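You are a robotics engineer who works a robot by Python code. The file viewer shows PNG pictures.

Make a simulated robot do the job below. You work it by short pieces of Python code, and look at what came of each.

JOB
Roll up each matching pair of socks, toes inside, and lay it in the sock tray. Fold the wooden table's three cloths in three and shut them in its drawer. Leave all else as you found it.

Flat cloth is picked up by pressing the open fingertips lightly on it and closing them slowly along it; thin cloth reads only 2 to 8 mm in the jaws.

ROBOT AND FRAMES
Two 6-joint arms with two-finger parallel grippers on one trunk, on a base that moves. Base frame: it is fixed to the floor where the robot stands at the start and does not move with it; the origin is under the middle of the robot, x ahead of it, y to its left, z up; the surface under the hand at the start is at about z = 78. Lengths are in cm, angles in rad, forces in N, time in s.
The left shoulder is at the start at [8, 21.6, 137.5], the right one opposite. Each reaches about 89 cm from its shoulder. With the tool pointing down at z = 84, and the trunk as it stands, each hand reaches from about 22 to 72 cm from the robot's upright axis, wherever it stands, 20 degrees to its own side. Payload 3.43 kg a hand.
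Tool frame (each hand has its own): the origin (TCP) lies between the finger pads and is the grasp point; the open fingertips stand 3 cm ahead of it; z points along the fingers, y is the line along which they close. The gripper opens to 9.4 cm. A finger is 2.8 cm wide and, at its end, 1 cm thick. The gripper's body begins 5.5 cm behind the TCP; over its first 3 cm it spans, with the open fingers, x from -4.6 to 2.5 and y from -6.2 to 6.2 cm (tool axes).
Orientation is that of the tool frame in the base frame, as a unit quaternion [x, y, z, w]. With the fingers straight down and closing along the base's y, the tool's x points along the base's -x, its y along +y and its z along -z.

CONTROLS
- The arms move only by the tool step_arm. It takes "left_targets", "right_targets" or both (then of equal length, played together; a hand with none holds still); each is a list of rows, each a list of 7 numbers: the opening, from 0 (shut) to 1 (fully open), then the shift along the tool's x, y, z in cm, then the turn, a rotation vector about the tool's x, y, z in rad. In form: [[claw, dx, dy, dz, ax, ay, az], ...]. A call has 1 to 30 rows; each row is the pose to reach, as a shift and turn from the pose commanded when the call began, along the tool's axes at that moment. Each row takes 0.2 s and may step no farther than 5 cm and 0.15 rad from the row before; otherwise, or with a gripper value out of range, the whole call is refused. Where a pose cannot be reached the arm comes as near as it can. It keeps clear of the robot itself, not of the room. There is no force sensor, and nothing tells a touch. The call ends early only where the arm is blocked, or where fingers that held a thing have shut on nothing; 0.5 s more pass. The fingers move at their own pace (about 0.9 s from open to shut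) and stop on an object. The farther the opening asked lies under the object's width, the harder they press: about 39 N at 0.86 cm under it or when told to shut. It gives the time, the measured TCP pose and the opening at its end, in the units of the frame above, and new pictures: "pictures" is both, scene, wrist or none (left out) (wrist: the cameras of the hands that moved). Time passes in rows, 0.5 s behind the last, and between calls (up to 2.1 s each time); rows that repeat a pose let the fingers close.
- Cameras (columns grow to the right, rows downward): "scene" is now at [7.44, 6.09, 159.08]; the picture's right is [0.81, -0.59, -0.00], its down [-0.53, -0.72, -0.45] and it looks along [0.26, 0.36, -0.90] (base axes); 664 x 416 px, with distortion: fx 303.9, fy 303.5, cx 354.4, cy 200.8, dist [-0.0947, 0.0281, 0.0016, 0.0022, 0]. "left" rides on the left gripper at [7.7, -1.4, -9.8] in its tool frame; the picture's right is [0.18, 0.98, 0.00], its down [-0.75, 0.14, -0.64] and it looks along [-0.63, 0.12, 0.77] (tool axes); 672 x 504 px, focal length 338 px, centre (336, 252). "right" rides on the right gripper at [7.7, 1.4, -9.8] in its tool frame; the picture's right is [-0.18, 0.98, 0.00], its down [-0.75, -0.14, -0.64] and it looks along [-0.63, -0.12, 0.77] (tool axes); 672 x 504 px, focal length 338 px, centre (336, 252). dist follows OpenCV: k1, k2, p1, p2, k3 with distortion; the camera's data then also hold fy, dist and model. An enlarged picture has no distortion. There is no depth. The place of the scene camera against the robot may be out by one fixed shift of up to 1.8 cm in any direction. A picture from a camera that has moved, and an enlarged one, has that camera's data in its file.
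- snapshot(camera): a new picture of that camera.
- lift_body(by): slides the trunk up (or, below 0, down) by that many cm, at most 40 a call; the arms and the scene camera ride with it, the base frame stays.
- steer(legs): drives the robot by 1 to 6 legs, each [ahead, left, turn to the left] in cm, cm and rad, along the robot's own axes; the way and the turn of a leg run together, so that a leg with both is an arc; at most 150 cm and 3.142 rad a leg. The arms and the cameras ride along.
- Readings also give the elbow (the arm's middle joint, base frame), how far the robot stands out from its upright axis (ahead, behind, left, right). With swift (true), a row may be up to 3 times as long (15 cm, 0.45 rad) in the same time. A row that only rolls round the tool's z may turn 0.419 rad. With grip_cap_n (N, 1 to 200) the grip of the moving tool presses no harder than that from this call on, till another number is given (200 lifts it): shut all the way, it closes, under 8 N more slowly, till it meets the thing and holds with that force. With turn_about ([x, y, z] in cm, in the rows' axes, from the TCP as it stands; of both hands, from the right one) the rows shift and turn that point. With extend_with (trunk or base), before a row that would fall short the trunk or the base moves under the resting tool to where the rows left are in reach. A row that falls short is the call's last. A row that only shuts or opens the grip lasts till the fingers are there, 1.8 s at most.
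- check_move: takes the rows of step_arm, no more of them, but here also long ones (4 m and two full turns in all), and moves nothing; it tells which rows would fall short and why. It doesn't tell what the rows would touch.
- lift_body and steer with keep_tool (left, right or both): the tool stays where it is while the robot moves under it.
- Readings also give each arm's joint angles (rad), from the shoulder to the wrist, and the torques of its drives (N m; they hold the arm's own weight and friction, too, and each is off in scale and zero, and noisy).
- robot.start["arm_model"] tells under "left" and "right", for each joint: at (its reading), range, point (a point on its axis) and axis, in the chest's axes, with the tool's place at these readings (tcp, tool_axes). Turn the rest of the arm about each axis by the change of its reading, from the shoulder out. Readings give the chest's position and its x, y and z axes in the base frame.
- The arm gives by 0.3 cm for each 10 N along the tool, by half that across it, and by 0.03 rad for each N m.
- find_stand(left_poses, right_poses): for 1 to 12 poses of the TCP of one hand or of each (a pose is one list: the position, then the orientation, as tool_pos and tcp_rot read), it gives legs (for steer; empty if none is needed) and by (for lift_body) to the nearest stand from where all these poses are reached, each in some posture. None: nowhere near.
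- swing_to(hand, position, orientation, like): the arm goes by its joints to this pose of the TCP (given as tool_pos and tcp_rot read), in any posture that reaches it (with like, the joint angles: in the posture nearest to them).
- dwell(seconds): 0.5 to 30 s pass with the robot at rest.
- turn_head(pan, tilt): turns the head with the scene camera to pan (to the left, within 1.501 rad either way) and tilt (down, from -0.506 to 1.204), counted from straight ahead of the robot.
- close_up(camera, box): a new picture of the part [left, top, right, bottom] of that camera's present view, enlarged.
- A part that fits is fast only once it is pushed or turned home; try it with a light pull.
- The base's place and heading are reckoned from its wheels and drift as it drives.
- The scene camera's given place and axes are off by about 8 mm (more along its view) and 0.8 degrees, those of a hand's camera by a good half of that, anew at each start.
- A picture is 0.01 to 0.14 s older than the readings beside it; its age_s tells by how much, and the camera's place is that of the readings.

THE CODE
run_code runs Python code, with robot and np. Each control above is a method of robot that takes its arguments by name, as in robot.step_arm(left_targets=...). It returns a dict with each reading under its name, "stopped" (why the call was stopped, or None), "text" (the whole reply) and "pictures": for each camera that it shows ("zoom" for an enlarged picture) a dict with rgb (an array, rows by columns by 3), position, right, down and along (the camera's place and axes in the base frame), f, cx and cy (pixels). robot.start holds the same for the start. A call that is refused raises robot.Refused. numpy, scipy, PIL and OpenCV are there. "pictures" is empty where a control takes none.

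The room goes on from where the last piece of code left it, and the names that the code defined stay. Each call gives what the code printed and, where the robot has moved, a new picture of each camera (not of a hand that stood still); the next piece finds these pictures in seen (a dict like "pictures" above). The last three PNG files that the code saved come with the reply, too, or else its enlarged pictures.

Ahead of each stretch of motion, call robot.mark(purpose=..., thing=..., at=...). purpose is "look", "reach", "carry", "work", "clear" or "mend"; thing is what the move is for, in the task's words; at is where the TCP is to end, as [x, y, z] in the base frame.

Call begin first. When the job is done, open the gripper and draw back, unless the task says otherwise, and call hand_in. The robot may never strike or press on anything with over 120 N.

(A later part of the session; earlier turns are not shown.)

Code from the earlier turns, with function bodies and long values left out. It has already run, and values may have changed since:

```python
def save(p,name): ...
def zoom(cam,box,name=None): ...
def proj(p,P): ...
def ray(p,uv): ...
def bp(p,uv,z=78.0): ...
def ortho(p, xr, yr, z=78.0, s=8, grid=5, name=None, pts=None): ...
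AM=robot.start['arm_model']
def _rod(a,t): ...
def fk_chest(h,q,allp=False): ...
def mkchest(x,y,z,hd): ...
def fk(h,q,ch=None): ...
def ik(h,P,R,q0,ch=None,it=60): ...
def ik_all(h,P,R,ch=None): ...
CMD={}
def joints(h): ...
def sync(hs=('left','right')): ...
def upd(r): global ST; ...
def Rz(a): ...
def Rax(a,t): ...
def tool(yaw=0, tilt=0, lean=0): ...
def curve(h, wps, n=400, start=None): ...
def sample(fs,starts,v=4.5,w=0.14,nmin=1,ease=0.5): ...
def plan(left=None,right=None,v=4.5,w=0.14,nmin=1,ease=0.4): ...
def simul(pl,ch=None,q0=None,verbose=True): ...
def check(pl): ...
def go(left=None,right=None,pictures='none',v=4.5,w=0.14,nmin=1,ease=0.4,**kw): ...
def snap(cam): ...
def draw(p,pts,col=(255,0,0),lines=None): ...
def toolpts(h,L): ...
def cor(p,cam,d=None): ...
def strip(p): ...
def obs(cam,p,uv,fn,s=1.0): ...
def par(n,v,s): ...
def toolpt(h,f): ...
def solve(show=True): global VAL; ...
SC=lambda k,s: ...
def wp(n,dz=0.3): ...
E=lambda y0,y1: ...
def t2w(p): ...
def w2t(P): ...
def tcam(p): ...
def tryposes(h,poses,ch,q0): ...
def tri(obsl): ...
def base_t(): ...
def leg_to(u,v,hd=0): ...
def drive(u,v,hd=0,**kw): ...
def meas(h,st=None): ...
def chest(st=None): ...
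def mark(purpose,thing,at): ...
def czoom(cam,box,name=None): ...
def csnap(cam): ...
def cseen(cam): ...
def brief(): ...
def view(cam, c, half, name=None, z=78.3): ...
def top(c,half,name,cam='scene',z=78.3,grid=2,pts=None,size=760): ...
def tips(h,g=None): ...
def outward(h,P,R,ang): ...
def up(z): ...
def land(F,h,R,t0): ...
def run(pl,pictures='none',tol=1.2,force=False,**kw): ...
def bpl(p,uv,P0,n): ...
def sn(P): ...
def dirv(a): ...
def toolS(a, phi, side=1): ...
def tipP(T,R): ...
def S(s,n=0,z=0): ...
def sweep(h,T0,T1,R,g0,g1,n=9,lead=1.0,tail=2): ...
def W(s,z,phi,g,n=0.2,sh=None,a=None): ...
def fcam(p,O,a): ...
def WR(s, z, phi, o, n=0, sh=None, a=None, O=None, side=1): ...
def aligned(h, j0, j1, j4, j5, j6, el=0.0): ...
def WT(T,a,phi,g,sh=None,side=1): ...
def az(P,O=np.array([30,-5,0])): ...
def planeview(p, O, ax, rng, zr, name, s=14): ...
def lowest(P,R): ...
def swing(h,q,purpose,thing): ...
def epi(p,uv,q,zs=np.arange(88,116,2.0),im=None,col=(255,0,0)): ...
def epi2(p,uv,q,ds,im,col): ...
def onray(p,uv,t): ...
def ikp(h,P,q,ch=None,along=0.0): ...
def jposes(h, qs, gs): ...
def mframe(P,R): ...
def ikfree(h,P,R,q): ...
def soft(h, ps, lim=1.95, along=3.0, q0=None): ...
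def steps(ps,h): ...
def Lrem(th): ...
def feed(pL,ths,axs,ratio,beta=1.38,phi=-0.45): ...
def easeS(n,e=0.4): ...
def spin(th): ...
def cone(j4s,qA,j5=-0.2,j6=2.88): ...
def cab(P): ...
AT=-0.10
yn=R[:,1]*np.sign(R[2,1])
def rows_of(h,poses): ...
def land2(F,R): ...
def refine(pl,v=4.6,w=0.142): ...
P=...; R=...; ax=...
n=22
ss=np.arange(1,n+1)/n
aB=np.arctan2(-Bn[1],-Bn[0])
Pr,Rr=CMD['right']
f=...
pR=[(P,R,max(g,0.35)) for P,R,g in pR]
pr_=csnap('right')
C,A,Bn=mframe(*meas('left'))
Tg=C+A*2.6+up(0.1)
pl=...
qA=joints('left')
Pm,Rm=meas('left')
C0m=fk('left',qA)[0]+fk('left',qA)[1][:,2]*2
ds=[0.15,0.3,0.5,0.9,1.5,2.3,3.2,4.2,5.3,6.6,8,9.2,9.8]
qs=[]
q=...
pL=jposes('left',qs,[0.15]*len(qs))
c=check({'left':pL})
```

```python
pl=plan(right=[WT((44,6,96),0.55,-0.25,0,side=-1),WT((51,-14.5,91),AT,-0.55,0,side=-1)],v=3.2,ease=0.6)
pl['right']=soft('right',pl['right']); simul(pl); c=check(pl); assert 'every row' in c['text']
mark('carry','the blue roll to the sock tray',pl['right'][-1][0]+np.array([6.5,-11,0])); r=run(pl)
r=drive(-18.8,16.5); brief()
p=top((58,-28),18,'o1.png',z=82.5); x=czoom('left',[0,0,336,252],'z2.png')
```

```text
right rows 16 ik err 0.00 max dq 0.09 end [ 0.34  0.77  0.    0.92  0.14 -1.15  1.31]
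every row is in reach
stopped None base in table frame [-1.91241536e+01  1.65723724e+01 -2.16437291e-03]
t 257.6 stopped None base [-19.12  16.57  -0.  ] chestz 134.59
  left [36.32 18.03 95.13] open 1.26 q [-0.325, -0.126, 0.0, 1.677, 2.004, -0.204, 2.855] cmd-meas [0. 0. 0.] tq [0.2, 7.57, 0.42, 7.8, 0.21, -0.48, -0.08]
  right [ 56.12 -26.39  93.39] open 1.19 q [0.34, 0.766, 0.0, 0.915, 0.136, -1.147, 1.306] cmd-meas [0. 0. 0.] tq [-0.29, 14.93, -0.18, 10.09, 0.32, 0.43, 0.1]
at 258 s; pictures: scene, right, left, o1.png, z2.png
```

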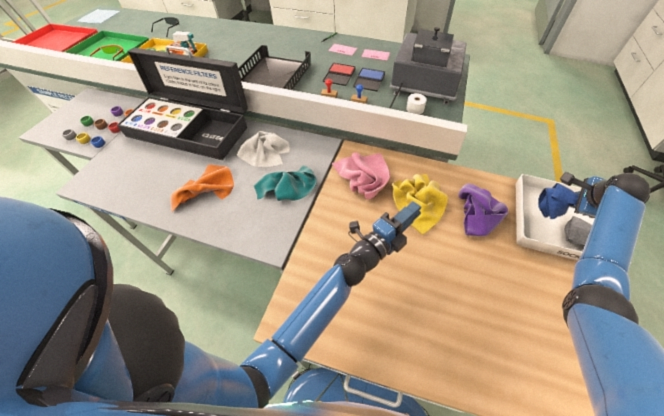

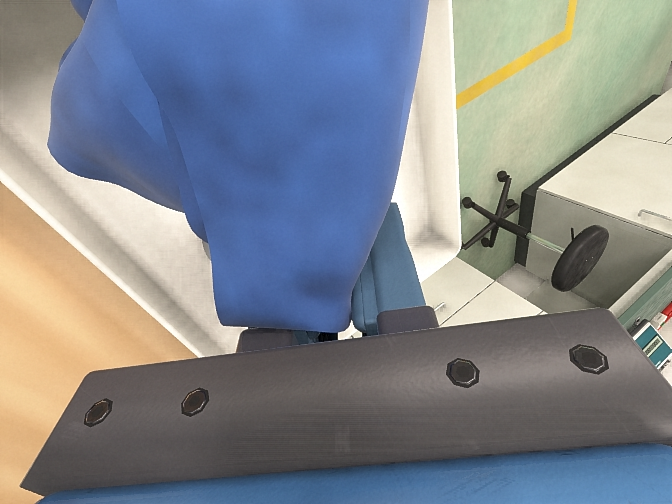

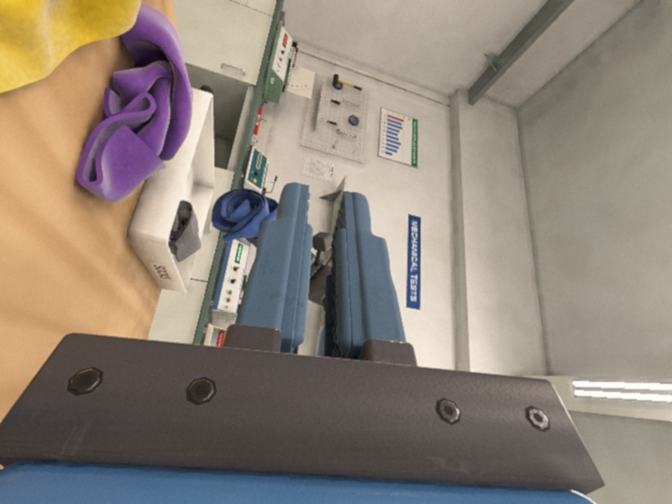

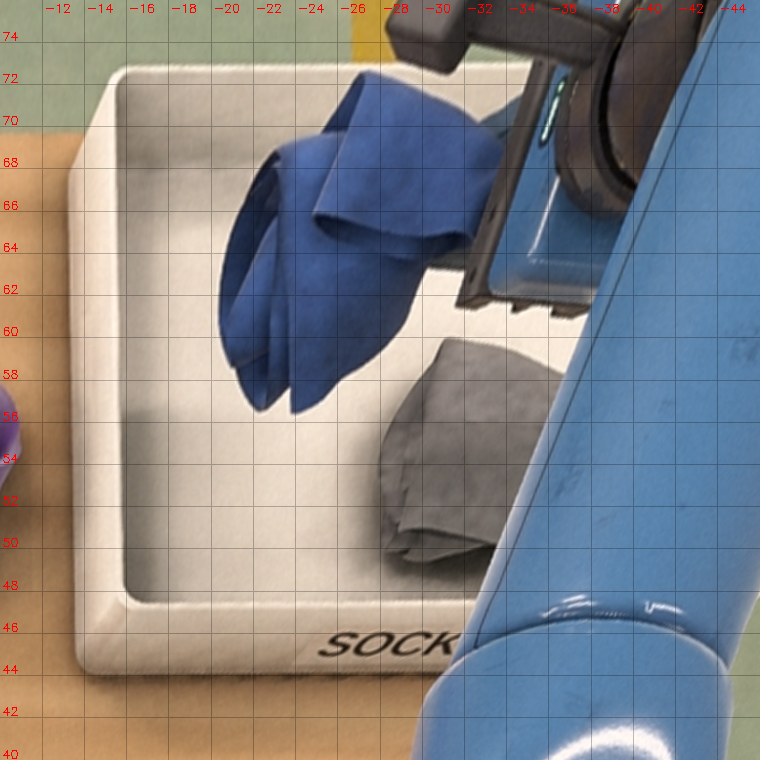

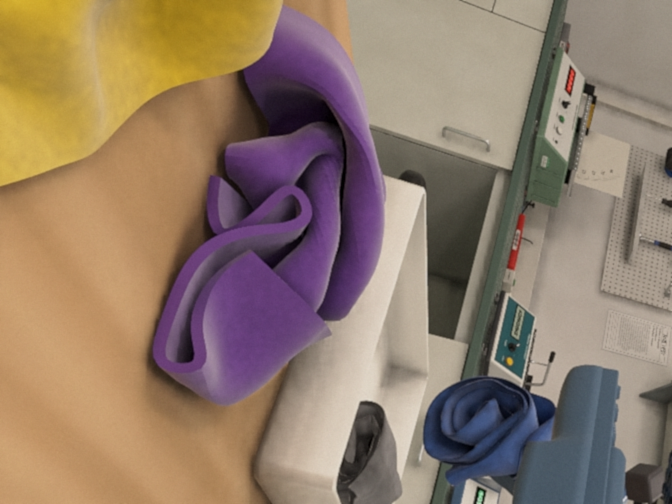

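```python
pl=plan(right=[WT((59.6,-27.6,85.0),0.0,-0.6,0,3,-1)],nmin=6); simul(pl)
mark('carry','the blue roll to the sock tray',(55,-27.4,83)); r=run(pl); brief()
p=top((58,-26),13,'o1.png',z=84.5); y=view('scene',(57,-26),10,'z1.png',z=83)
```

```text
right rows 6 ik err 0.05 max dq 0.25 end [ 0.37  1.01  0.    0.22  0.33 -0.69  1.  ]
t 259.6 stopped None base [-19.13  16.6   -0.  ] chestz 134.69
  left [36.29 18.08 95.14] open 1.26 q [-0.325, -0.126, 0.0, 1.674, 2.016, -0.204, 2.841] cmd-meas [ 0.03 -0.06 -0.01] tq [0.38, 8.02, 0.36, 7.42, 0.24, -0.58, -0.09]
  right [ 57.89 -27.56  87.55] open 1.19 q [0.372, 1.011, 0.0, 0.218, 0.333, -0.686, 0.993] cmd-meas [ 0.02 -0.04 -0.07] tq [-0.13, 15.21, -0.44, 8.95, 0.39, 0.34, 0.07]
at 261 s; pictures: scene, right, o1.png, z1.png
```

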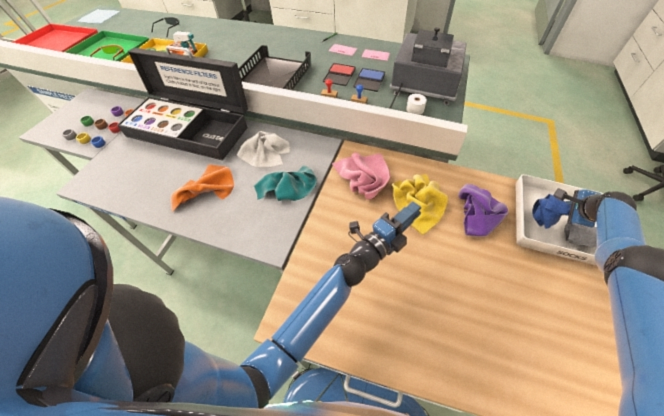

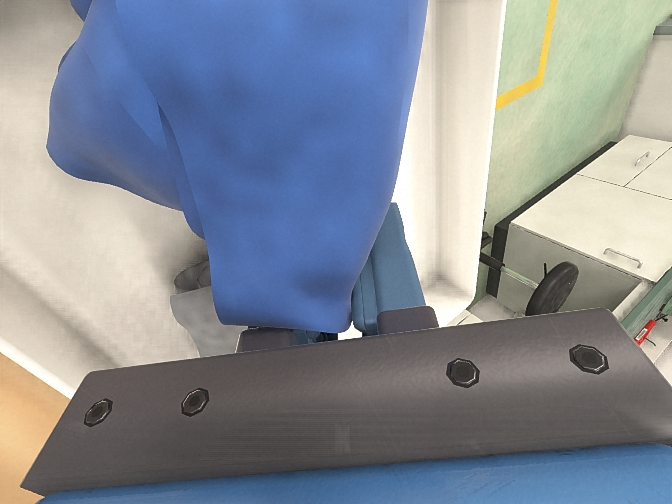

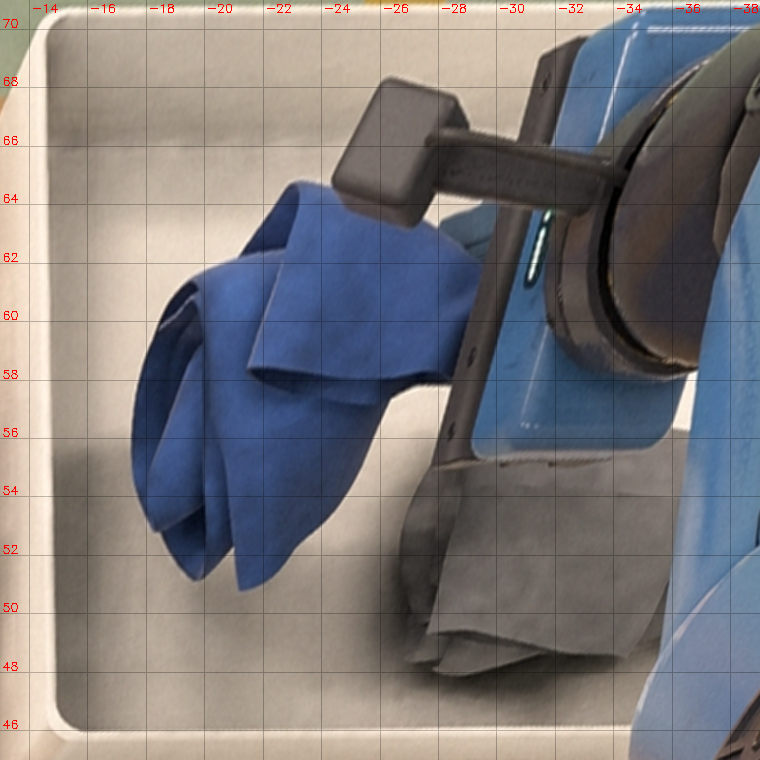

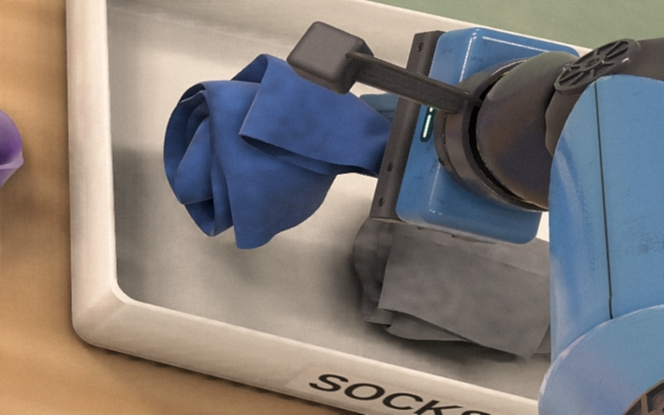

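```python
pl=plan(right=[WT((58.0,-27.2,82.3),0.0,-0.57,0,2,-1),WT((56.2,-26.9,80.4),0.0,-0.55,0,2,-1)],nmin=7); simul(pl); c=check(pl); assert 'every row' in c['text']
r=run(pl); brief(); y=view('scene',(57,-26),10,'z1.png',z=82)
P,R=CMD['right']; yn=R[:,1]*np.sign(R[2,1]); ax=-R[:,2]
pl=plan(right=[(P+up(-0.3),R,0.2,1),(P+up(-0.3)+yn*0.9,R,0.45,2.5),(P+up(-0.3)+yn*1.8,R,0.62,2.5),(P+yn*2.0+ax*3.5+np.array([0,-0.7,0]),R,0.64,3),(P+yn*2.0+ax*10+np.array([0,-2.5,1]),R,0.64,3)],nmin=14,ease=0.2)
simul(pl); c=check(pl); assert 'every row' in c['text']
mark('clear','the blue roll',pl['right'][-1][0]); r=run(pl); brief()
y=view('scene',(57,-26),10,'z2.png',z=82)
```

```text
right rows 7 ik err 0.35 max dq 0.08 end [ 0.38  0.87  0.    0.37  0.29 -0.74  1.03]
every row is in reach
Traceback (most recent call last):
  File "code96", line 3, in <module>
    r=run(pl); brief(); y=view('scene',(57,-26),10,'z1.png',z=82)
  File "code22", line 9, in run
    if e>0.1: raise RuntimeError('%s row %d not reached by my model: %.2f %s'%(h,k,e,np.round(q,2)))
              ^^^^^^^^^^^^^^^^^^^^^^^^^^^^^^^^^^^^^^^^^^^^^^^^^^^^^^^^^^^^^^^^^^^^^^^^^^^^^^^^^^^^^^
RuntimeError: right row 0 not reached by my model: 0.24 [ 0.37  0.98  0.    0.27  0.32 -0.71  1.01]
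at 261 s; pictures: scene
```

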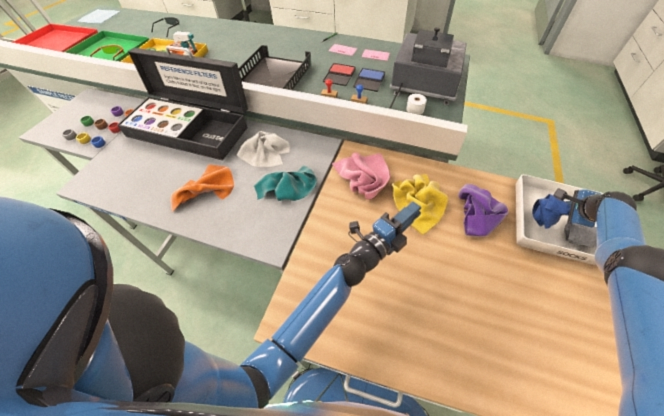

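```python
pl=plan(right=[WT((57.3,-27.2,82.8),0.0,-0.57,0,2,-1),WT((55.7,-26.9,80.4),0.0,-0.55,0,2,-1)],nmin=7); simul(pl); c=check(pl); assert 'every row' in c['text']
mark('carry','the blue roll to the sock tray',pl['right'][-1][0])
r=run(pl); brief(); y=view('scene',(57,-26),10,'z1.png',z=82)
P,R=CMD['right']; yn=R[:,1]*np.sign(R[2,1]); ax=-R[:,2]
pl=plan(right=[(P+up(-0.3),R,0.2,1),(P+up(-0.3)+yn*0.9,R,0.45,2.5),(P+up(-0.3)+yn*1.8+ax*0.4,R,0.62,2.5),(P+yn*2.0+ax*3.8+np.array([0,-0.5,0]),R,0.64,3),(P+yn*2.0+ax*10+np.array([0,-2.0,1]),R,0.64,3)],nmin=14,ease=0.2)
simul(pl); c=check(pl); assert 'every row' in c['text']
mark('clear','the blue roll',pl['right'][-1][0]); r=run(pl); brief()
y=view('scene',(57,-26),10,'z2.png',z=82)
```

```text
right rows 7 ik err 49.32 max dq 3.93 end [ 0.38  0.81  0.    0.49  0.27 -0.8  -3.  ]
every row is in reach
Traceback (most recent call last):
  File "code97", line 4, in <module>
    r=run(pl); brief(); y=view('scene',(57,-26),10,'z1.png',z=82)
  File "code22", line 9, in run
    if e>0.1: raise RuntimeError('%s row %d not reached by my model: %.2f %s'%(h,k,e,np.round(q,2)))
              ^^^^^^^^^^^^^^^^^^^^^^^^^^^^^^^^^^^^^^^^^^^^^^^^^^^^^^^^^^^^^^^^^^^^^^^^^^^^^^^^^^^^^^
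RuntimeError: right row 1 not reached by my model: 0.78 [ 0.37  1.09  0.    0.03  0.38 -0.59  0.93]
at 261 s; pictures: scene
```

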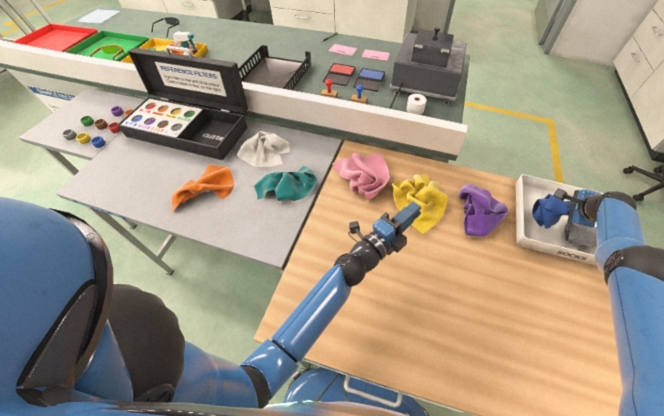

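```python
r=run(pl,force=True); brief(); y=view('scene',(57,-26),10,'z1.png',z=82)
P,R=CMD['right']; yn=R[:,1]*np.sign(R[2,1]); ax=-R[:,2]
pl=plan(right=[(P+up(-0.3),R,0.2,1),(P+up(-0.3)+yn*0.9,R,0.45,2.5),(P+up(-0.3)+yn*1.8+ax*0.4,R,0.62,2.5),(P+yn*2.0+ax*3.8+np.array([0,-0.5,0]),R,0.64,3),(P+yn*2.0+ax*10+np.array([0,-2.0,1]),R,0.64,3)],nmin=14,ease=0.2)
simul(pl); c=check(pl); assert 'every row' in c['text']
mark('clear','the blue roll',pl['right'][-1][0]); r=run(pl); brief()
y=view('scene',(57,-26),10,'z2.png',z=82)
```

```text
t 263.0 stopped None base [-19.13  16.6   -0.  ] chestz 134.61
  left [36.29 18.09 95.14] open 1.26 q [-0.325, -0.126, 0.0, 1.676, 2.007, -0.204, 2.852] cmd-meas [ 0.04 -0.06 -0.01] tq [0.18, 7.68, 0.39, 7.8, 0.19, -0.47, -0.07]
  right [ 54.06 -26.87  82.93] open 1.19 q [0.38, 0.803, 0.0, 0.51, 0.279, -0.813, 1.044] cmd-meas [ 0.08 -0.03  0.03] tq [-0.1, 14.8, -0.11, 8.85, 0.46, 0.31, 0.03]
right rows 14 ik err 43.82 max dq 3.99 end [ 0.44  0.63  0.    1.17  0.23 -1.3  -3.  ]
every row is in reach
Traceback (most recent call last):
  File "code98", line 6, in <module>
    mark('clear','the blue roll',pl['right'][-1][0]); r=run(pl); brief()
                                                        ~~~^^^^
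  File "code22", line 9, in run
    if e>0.1: raise RuntimeError('%s row %d not reached by my model: %.2f %s'%(h,k,e,np.round(q,2)))
              ^^^^^^^^^^^^^^^^^^^^^^^^^^^^^^^^^^^^^^^^^^^^^^^^^^^^^^^^^^^^^^^^^^^^^^^^^^^^^^^^^^^^^^
RuntimeError: right row 7 not reached by my model: 40.57 [ 0.25  0.86  0.    0.77 -0.17 -1.37 -3.  ]
at 263 s; pictures: scene, right, z1.png
```

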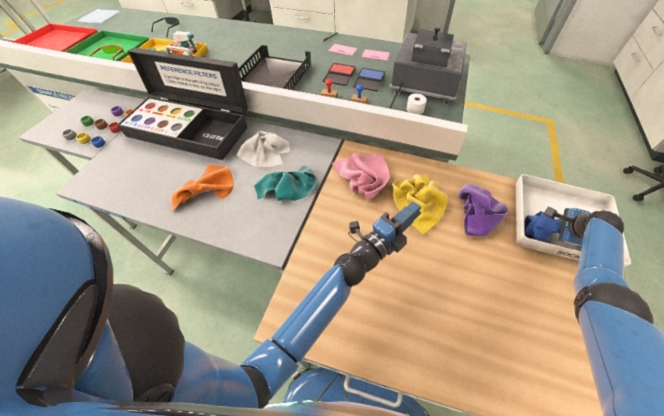

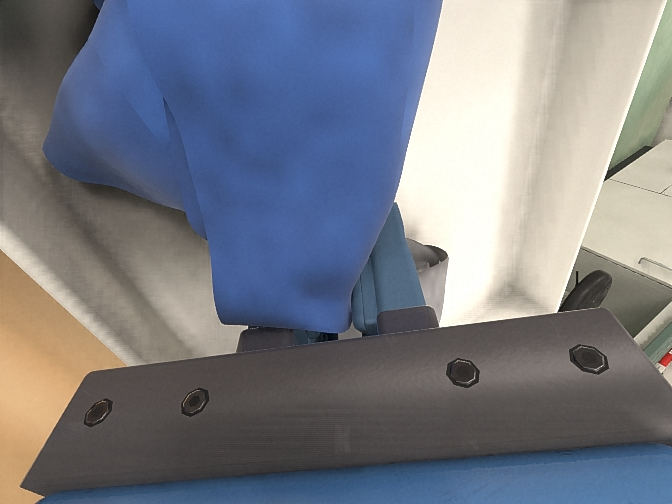

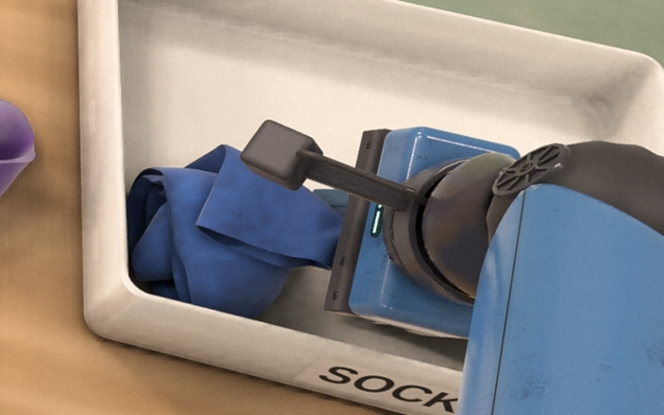

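```python
for h in('left','right'): AM[h]['range'][3][0]=0.3
pl=plan(right=[(P+up(-0.3),R,0.2,1),(P+up(-0.3)+yn*0.6,R,0.42,2.5),(P+up(-0.2)+yn*1.0+ax*0.7,R,0.55,2.5),(P+yn*1.3+ax*4+np.array([0,-0.5,0]),R,0.6,3),(P+yn*1.8+ax*10+np.array([0,-2.0,1]),R,0.6,3)],nmin=14,ease=0.2)
simul(pl); c=check(pl); assert 'every row' in c['text']
mark('clear','the blue roll',pl['right'][-1][0]); r=run(pl); brief()
y=view('scene',(57,-26),10,'z2.png',z=82)
```

```text
right rows 14 ik err 0.00 max dq 0.11 end [ 0.44  0.62  0.    1.17  0.23 -1.3   1.12]
every row is in reach
t 266.5 stopped None base [-19.14  16.61  -0.  ] chestz 134.61
  left [36.26 18.08 95.15] open 1.26 q [-0.325, -0.126, 0.0, 1.676, 2.007, -0.204, 2.852] cmd-meas [ 0.06 -0.05 -0.02] tq [0.1, 7.46, 0.43, 7.84, 0.11, -0.42, -0.02]
  right [ 50.36 -28.86  93.44] open 5.47 q [0.438, 0.621, 0.0, 1.18, 0.239, -1.3, 1.119] cmd-meas [ 0.08 -0.04 -0.02] tq [-0.27, 13.38, -0.2, 9.35, 0.54, 0.44, 0.02]
at 266 s; pictures: scene, right, z2.png
```

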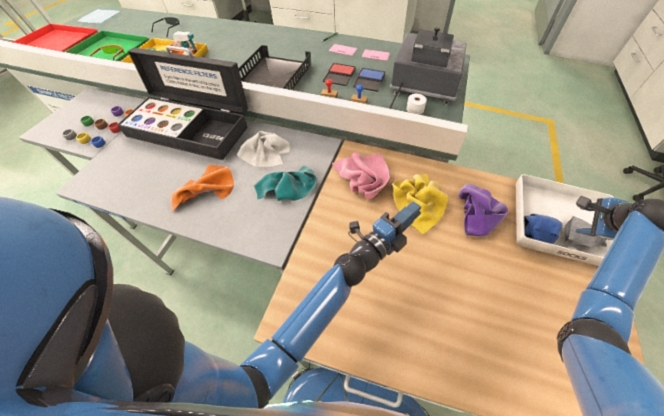

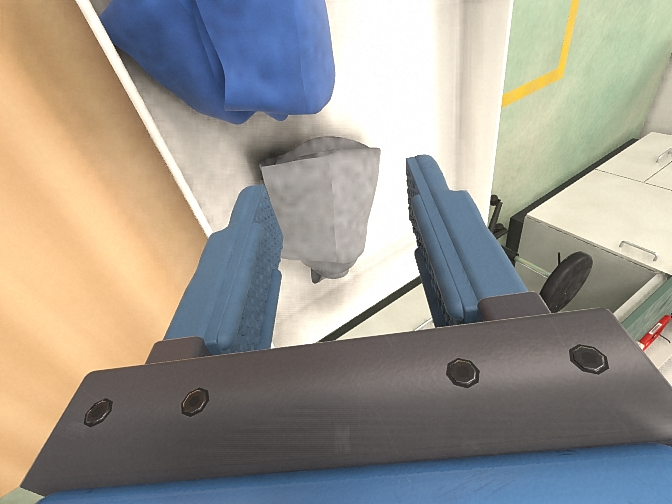

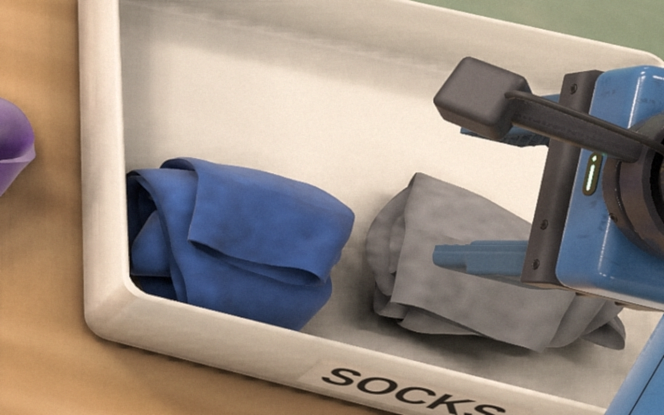

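```python
CP=view('scene',(59,38),11,'z1.png',z=80); CY=view('scene',(55,17),11,'z2.png',z=80); CV=view('scene',(55,-3),10,'z3.png',z=80)
LV1=czoom('left',[0,0,260,210]); LV0=csnap('left')
```

```text
at 266 s; pictures: z1.png, z2.png, z3.png
```

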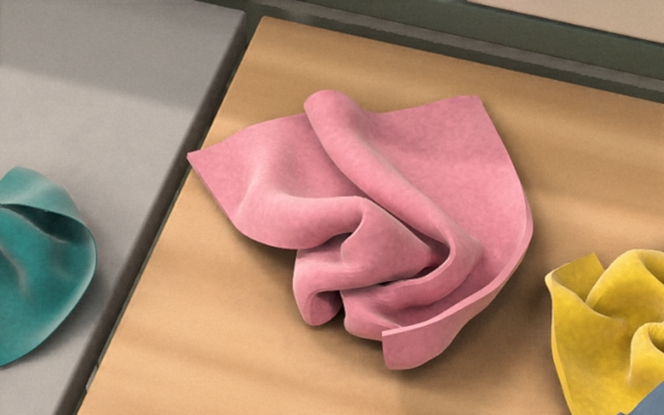

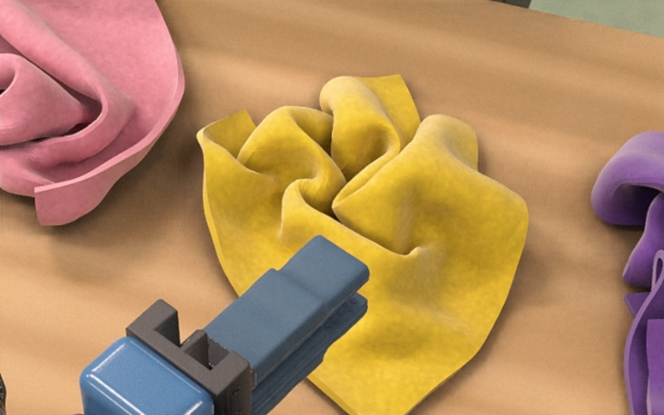

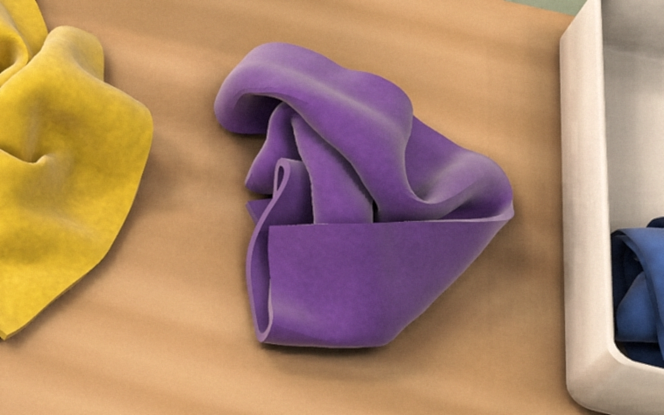

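```python
q1,e=ik('left',(24,40,90),tool(-1.2,0.0)@Rax([1,0,0],0),[0.05,0.2,0,1.7,0,-1.9,-1.2]); print(np.round(q1,2),e)
q0=joints('left')
print([ (np.round(fk('left',q0+(q1-q0)*t)[0]).tolist(),round(float(lowest(*fk('left',q0+(q1-q0)*t))),1)) for t in np.linspace(0,1,11)])
```

```text
[ 0.06  0.04  0.    2.03  0.   -2.01 -1.25] 1.823841012948031
[([36.0, 18.0, 95.0], 88.1), ([36.0, 16.0, 98.0], 89.3), ([34.0, 15.0, 99.0], 91.4), ([33.0, 14.0, 99.0], 93.1), ([33.0, 15.0, 97.0], 90.5), ([32.0, 17.0, 95.0], 88.2), ([31.0, 20.0, 92.0], 85.8), ([31.0, 24.0, 90.0], 84.6), ([30.0, 29.0, 89.0], 84.9), ([28.0, 35.0, 89.0], 85.7), ([25.0, 40.0, 90.0], 86.7)]
at 266 s; pictures: none, as the robot has not moved
```

```python
q1,e=ik('left',(28,38,88),tool(-1.4),[0.0,0.2,0,1.7,0,-1.9,-1.4]); print(np.round(q1,2),e)
lo=[round(float(lowest(*fk('left',q0+(q1-q0)*t))),1) for t in np.linspace(0,1,11)]; print(lo); assert min(lo)>82 and e<0.1
r=swing('left',q1,'reach','the yellow cloth'); brief()
CY=top((54,17),15,'o1.png',z=78.5); CY2=view('scene',(54,17),12,'z2.png',z=80)
```

```text
[ 0.    0.12  0.    1.86  0.   -1.98 -1.4 ] 0.00038299122064296403
[88.1, 88.9, 90.8, 91.9, 89.2, 86.5, 84.0, 82.8, 83.0, 83.7, 85.0]
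want [ 0.    0.12  0.    1.86  0.   -1.98 -1.4 ] t: 272.8

t 272.8 stopped None base [-19.13  16.6   -0.  ] chestz 134.61
  left [28.   37.92 88.04] open 1.26 q [0.002, 0.122, 0.0, 1.864, 0.005, -1.988, -1.396] cmd-meas [0. 0. 0.] tq [0.11, 10.37, 0.38, 6.44, -0.06, -0.04, -0.01]
  right [ 50.42 -28.85  93.41] open 5.47 q [0.438, 0.621, 0.0, 1.178, 0.239, -1.3, 1.119] cmd-meas [ 0.02 -0.05  0.01] tq [-0.03, 13.3, -0.26, 9.54, 0.44, 0.37, 0.03]
at 273 s; pictures: scene, left, o1.png, z2.png
```

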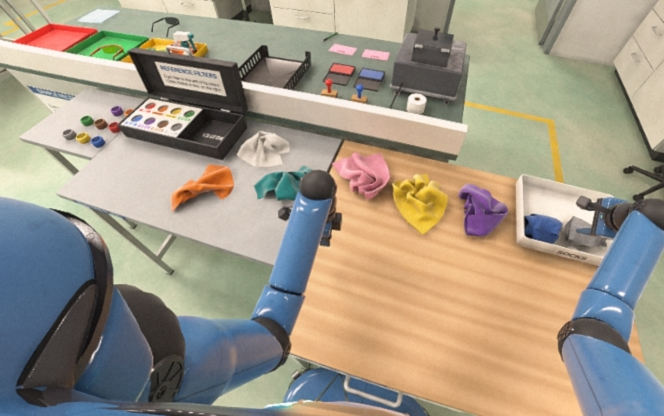

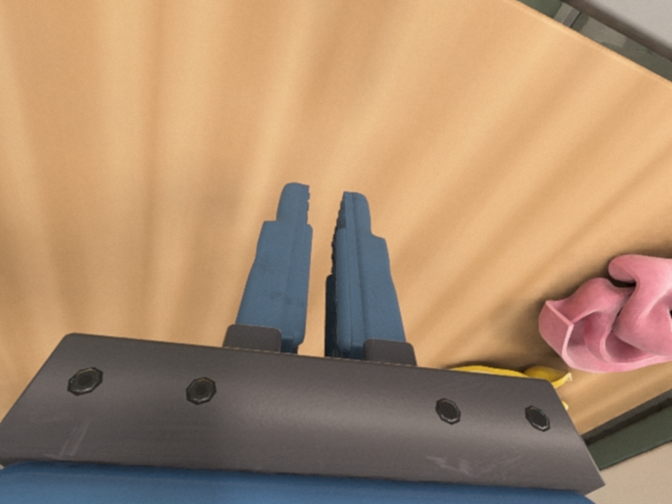

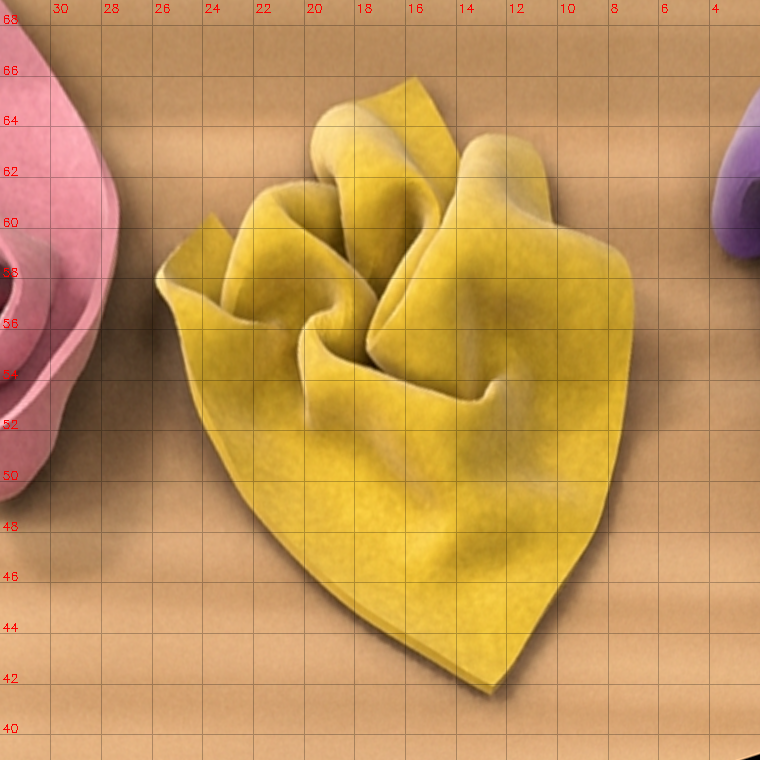

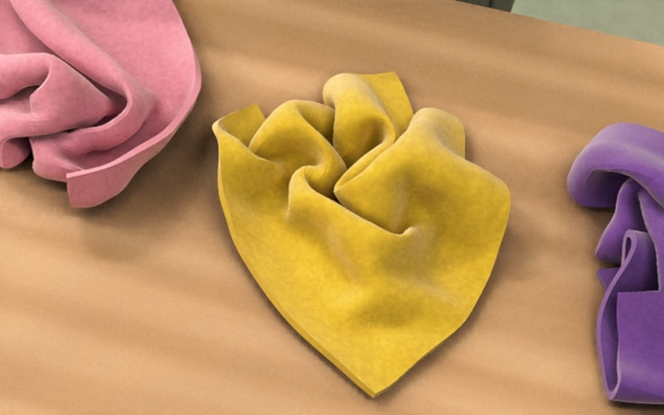

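```python
aY=-0.55; Y1=np.array([41.8,12.6,0]); gY=Y1+dirv(aY+np.pi/2)*1.9+dirv(aY)*2.8
pl=plan(right=[WT((42,-10,89.5),1.35,-0.1,0.5,10,-1),WT(gY+np.array([-1,-2,85.5]),aY-0.3,0,0.4,7),WT(gY+up(80.6),aY,0,0.385,3)],w=0.146,ease=0.25)
pl['right']=soft('right',pl['right']); pl=refine(pl); simul(pl); c=check(pl); assert 'every row' in c['text']
mark('reach','a corner of the yellow cloth',pl['right'][-1][0]); r=run(pl); brief()
ortho(csnap('right'),(32,56),(2,26),z=78.45,s=28,grid=2,name='o2.png',pts=tips('right'))
```

```text
right rows 23 ik err 0.00 max dq 0.09 end [-0.31  0.75  0.    0.72 -0.   -1.48 -0.71]
every row is in reach
t 278.0 stopped None base [-19.13  16.6   -0.  ] chestz 134.61
  left [27.99 38.01 88.  ] open 1.26 q [0.003, 0.122, 0.0, 1.864, 0.005, -1.986, -1.398] cmd-meas [ 0.01 -0.08  0.04] tq [0.23, 10.95, 0.31, 6.32, -0.04, -0.01, -0.04]
  right [45.07 12.86 83.56] open 3.71 q [-0.314, 0.75, 0.0, 0.731, -0.003, -1.482, -0.71] cmd-meas [ 0.11 -0.11  0.04] tq [0.08, 14.05, 0.05, 8.4, 0.06, -0.07, 0.05]
at 278 s; pictures: scene, right, o2.png
```

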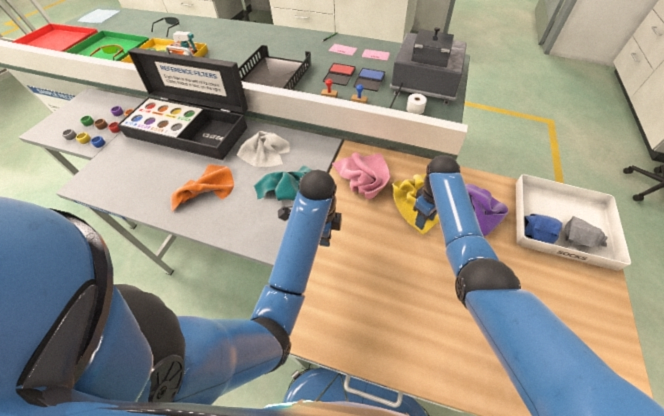

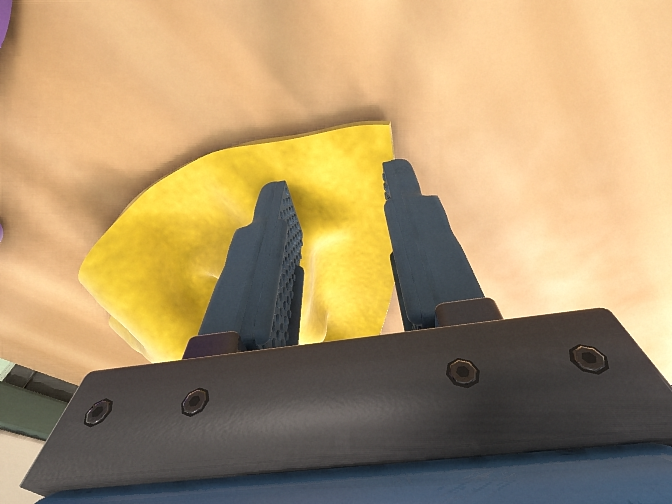

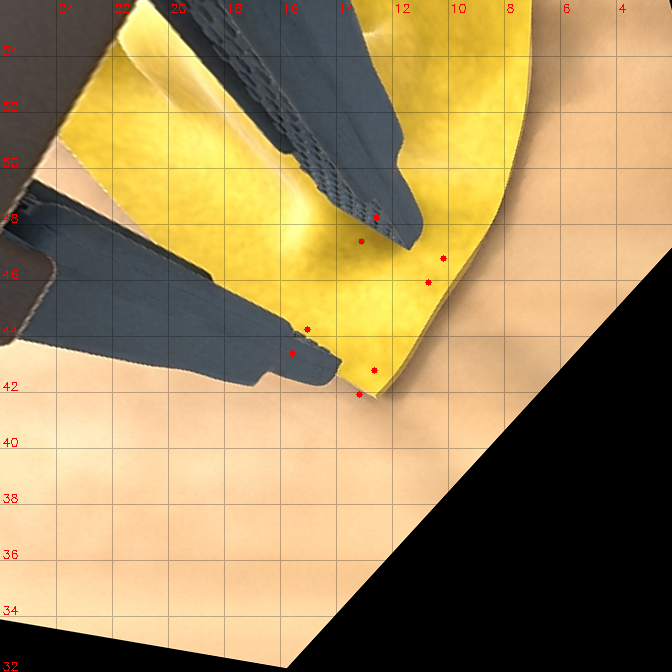

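```python
R=toolS(aY,0); T=gY+dirv(aY)*0.15+up(78.1)
r=go(right=[(tipP(T,R),R,0.385)],nmin=4); brief()
r=run({'right':sweep('right',T,T-dirv(aY)*0.9,R,0.385,0,n=5,lead=0,tail=1)}); brief()
x=czoom('right',[180,50,500,290],'z1.png')
```

```text
t 279.4 stopped None base [-19.13  16.6   -0.  ] chestz 134.61
  left [27.93 37.99 88.03] open 1.26 q [0.003, 0.122, 0.0, 1.862, 0.005, -1.986, -1.398] cmd-meas [ 0.07 -0.07  0.01] tq [0.08, 10.65, 0.34, 6.31, -0.05, 0.0, -0.03]
  right [45.32 12.8  81.38] open 3.67 q [-0.312, 0.799, 0.0, 0.564, -0.003, -1.36, -0.71] cmd-meas [-0.01 -0.12 -0.28] tq [-0.28, 11.66, -0.19, 6.44, 0.0, -0.04, 0.04]
t 281.7 stopped None base [-19.14  16.61  -0.  ] chestz 134.61
  left [27.93 38.01 88.04] open 1.26 q [0.003, 0.122, 0.0, 1.864, 0.005, -1.986, -1.398] cmd-meas [ 0.07 -0.09  0.  ] tq [0.25, 10.67, 0.45, 6.33, -0.04, 0.03, -0.06]
  right [44.53 13.3  81.37] open 0.43 q [-0.325, 0.761, 0.0, 0.637, -0.003, -1.396, -0.702] cmd-meas [ 0.01 -0.16 -0.27] tq [-0.67, 11.39, -0.19, 6.47, 0.04, -0.01, 0.04]
at 282 s; pictures: scene, right, z1.png
```

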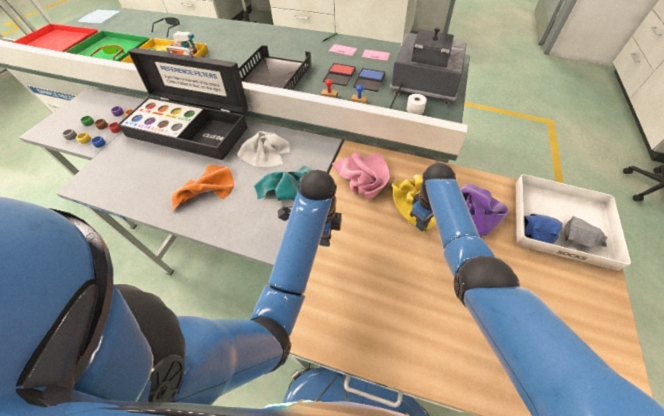

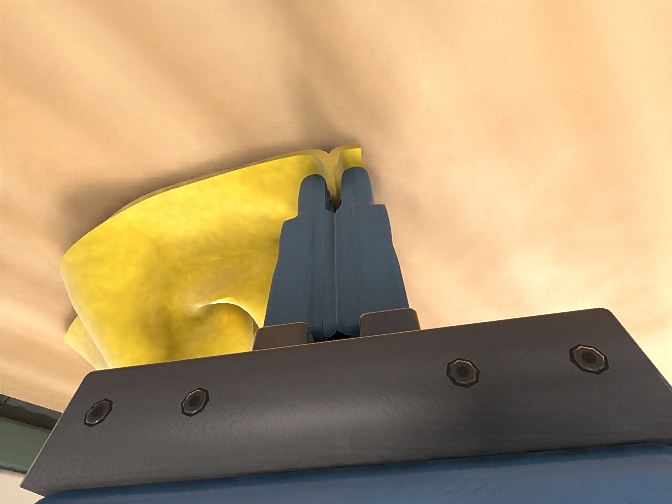

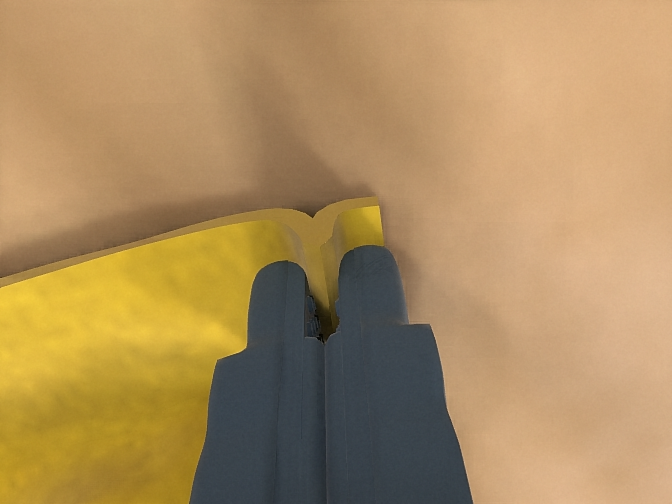

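```python
pl=plan(right=[WT((41.5,13,80.5),aY,0,0,1.2),WT((31,11,82),aY+0.05,0,0,3),WT((19,2,82),aY+0.2,0,0,4)],v=2.6)
pl['right']=soft('right',pl['right']); c=check(pl); assert 'every row' in c['text']
mark('work','spread the yellow cloth',pl['right'][-1][0]); r=run(pl); brief()
p=top((34,10),20,'o1.png',z=78.5); y=view('scene',(36,12),14,'z2.png',z=80)
```

```text
every row is in reach
t 285.2 stopped None base [-19.13  16.6   -0.  ] chestz 134.61
  left [27.98 38.01 88.01] open 1.26 q [0.003, 0.122, 0.0, 1.864, 0.005, -1.986, -1.398] cmd-meas [ 0.02 -0.09  0.03] tq [0.19, 10.72, 0.44, 6.39, -0.08, 0.01, -0.05]
  right [18.9   1.97 85.03] open 0.4 q [-0.232, -0.117, 0.0, 2.035, 0.003, -1.92, -0.99] cmd-meas [ 0.1   0.03 -0.03] tq [-1.24, 4.08, -0.24, 8.47, 0.11, -0.06, -0.04]
at 285 s; pictures: scene, right, o1.png, z2.png
```

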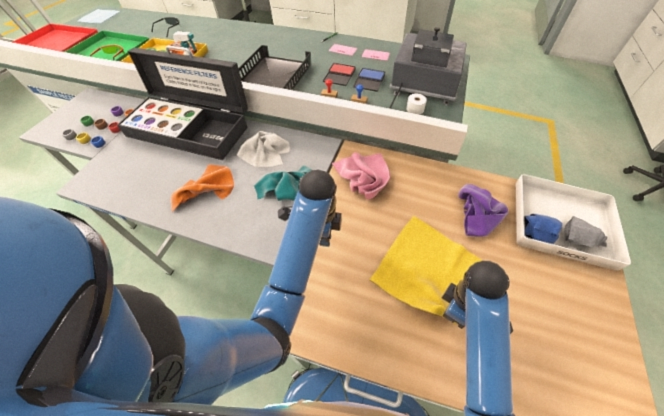

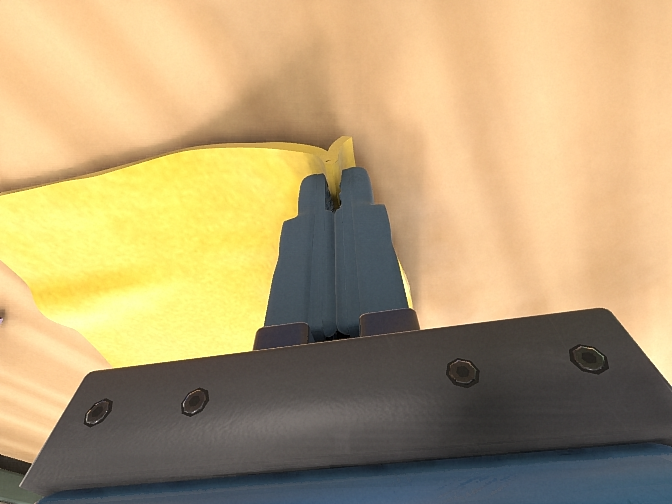

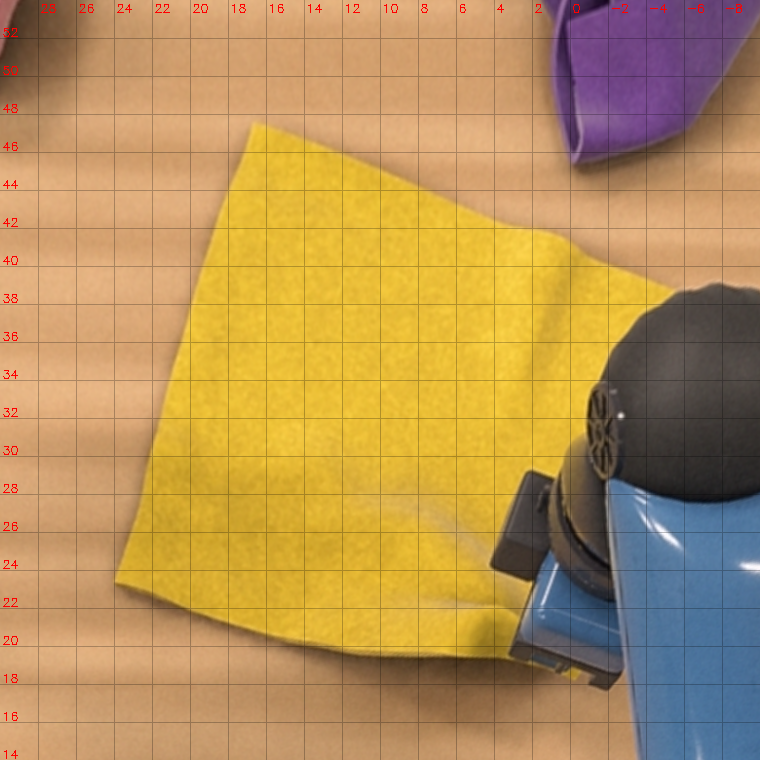

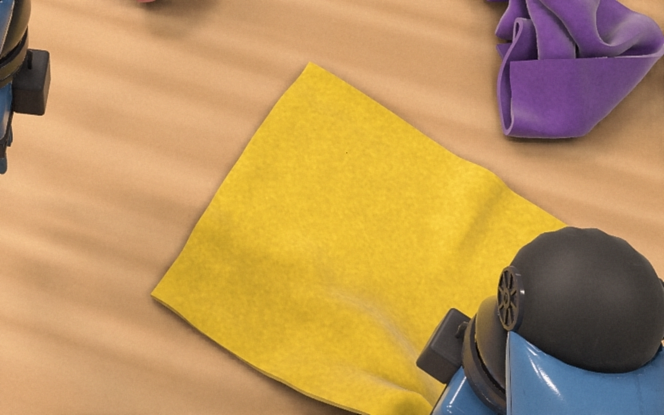

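```python
sync(); brief()
import inspect
p=csnap('scene'); save(p['rgb'] if 'rgb' in p else p,'s.png')
top((32,12),28,'t1.png')
```

```text
t 285.2 stopped None base [-19.13  16.6   -0.  ] chestz 134.61
  left [27.98 38.01 88.01] open 1.26 q [0.003, 0.122, 0.0, 1.864, 0.005, -1.986, -1.398] cmd-meas [0. 0. 0.] tq [0.19, 10.72, 0.44, 6.39, -0.08, 0.01, -0.05]
  right [18.9   1.97 85.03] open 0.4 q [-0.232, -0.117, 0.0, 2.035, 0.003, -1.92, -0.99] cmd-meas [0. 0. 0.] tq [-1.24, 4.08, -0.24, 8.47, 0.11, -0.06, -0.04]
at 285 s; pictures: s.png, t1.png
```

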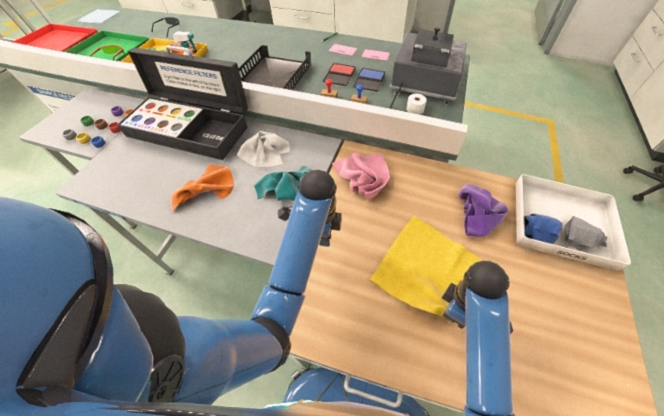

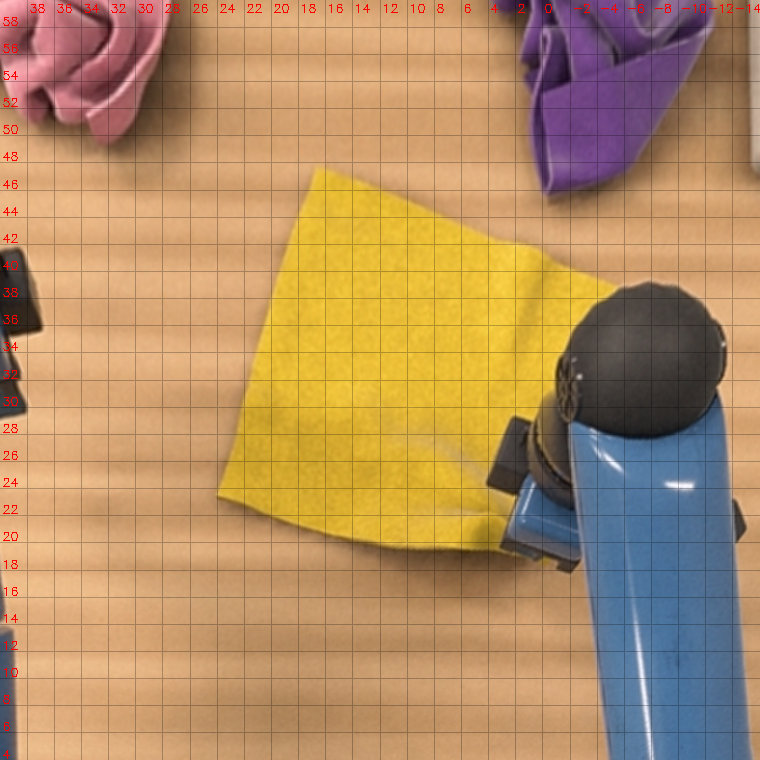

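```python
import dis
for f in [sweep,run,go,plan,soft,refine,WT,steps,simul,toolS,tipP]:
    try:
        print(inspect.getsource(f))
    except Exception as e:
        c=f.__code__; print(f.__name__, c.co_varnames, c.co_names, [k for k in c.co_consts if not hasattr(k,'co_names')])
top((23,21),7,'t1.png',grid=1)
print(toolS(-0.29,0,-1).round(2), toolS(-0.35,0,1).round(2))
```

```text
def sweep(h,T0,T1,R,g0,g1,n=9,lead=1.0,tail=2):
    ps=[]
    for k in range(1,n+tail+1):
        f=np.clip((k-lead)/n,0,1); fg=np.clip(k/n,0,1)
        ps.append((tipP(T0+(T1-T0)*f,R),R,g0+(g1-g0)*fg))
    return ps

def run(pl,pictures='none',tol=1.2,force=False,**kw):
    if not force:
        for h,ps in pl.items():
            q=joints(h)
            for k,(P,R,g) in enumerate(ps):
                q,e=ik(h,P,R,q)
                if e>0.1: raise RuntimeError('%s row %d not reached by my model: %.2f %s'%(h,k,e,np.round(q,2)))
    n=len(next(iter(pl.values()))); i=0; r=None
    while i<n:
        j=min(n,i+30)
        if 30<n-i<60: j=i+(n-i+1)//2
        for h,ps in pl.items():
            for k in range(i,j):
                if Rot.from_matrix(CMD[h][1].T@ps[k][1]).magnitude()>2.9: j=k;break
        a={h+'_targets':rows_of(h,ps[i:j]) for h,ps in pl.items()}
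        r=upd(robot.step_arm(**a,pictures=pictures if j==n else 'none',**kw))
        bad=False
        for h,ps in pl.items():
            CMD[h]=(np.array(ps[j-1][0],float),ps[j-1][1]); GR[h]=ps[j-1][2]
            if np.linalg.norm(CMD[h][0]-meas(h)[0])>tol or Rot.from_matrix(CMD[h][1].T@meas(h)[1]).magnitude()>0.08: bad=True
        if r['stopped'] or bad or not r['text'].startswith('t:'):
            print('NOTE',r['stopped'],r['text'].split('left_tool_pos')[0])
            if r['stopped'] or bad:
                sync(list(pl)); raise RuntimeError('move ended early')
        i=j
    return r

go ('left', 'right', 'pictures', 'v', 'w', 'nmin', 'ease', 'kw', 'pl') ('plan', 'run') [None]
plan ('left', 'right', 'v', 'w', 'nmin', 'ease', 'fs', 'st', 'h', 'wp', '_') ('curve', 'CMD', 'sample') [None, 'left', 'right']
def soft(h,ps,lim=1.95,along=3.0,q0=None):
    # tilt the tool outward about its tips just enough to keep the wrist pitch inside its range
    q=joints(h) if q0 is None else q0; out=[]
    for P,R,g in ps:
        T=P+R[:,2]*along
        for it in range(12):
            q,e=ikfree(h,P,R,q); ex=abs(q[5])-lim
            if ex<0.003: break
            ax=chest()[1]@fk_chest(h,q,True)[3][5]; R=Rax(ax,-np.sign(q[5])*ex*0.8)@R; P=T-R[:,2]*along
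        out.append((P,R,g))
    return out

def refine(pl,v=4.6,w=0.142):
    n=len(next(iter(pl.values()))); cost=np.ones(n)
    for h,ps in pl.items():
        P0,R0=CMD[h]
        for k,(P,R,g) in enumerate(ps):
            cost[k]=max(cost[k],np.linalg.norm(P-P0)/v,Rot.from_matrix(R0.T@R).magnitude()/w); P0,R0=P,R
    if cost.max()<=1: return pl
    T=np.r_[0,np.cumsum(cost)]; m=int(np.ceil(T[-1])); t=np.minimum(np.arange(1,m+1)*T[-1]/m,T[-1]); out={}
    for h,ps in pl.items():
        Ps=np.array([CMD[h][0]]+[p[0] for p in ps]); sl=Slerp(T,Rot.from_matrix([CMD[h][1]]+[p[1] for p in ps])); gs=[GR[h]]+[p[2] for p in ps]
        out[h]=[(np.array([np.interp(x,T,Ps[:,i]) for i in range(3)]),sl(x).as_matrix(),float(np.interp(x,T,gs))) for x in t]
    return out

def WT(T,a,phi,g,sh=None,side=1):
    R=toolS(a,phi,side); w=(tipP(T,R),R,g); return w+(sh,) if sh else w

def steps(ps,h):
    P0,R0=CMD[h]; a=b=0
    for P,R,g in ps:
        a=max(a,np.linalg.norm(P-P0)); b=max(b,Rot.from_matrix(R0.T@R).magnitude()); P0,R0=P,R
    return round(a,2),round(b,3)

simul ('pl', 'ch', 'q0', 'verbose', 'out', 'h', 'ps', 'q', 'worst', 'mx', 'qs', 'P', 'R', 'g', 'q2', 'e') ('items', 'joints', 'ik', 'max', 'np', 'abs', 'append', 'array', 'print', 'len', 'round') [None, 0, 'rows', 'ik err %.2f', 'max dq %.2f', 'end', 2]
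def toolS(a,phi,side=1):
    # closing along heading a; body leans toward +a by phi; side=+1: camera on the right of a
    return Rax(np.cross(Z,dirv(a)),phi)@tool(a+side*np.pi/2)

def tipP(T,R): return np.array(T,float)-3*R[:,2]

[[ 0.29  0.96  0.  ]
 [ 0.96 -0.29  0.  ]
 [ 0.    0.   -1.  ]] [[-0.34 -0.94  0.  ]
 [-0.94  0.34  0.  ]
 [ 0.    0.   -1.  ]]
at 285 s; pictures: t1.png
```

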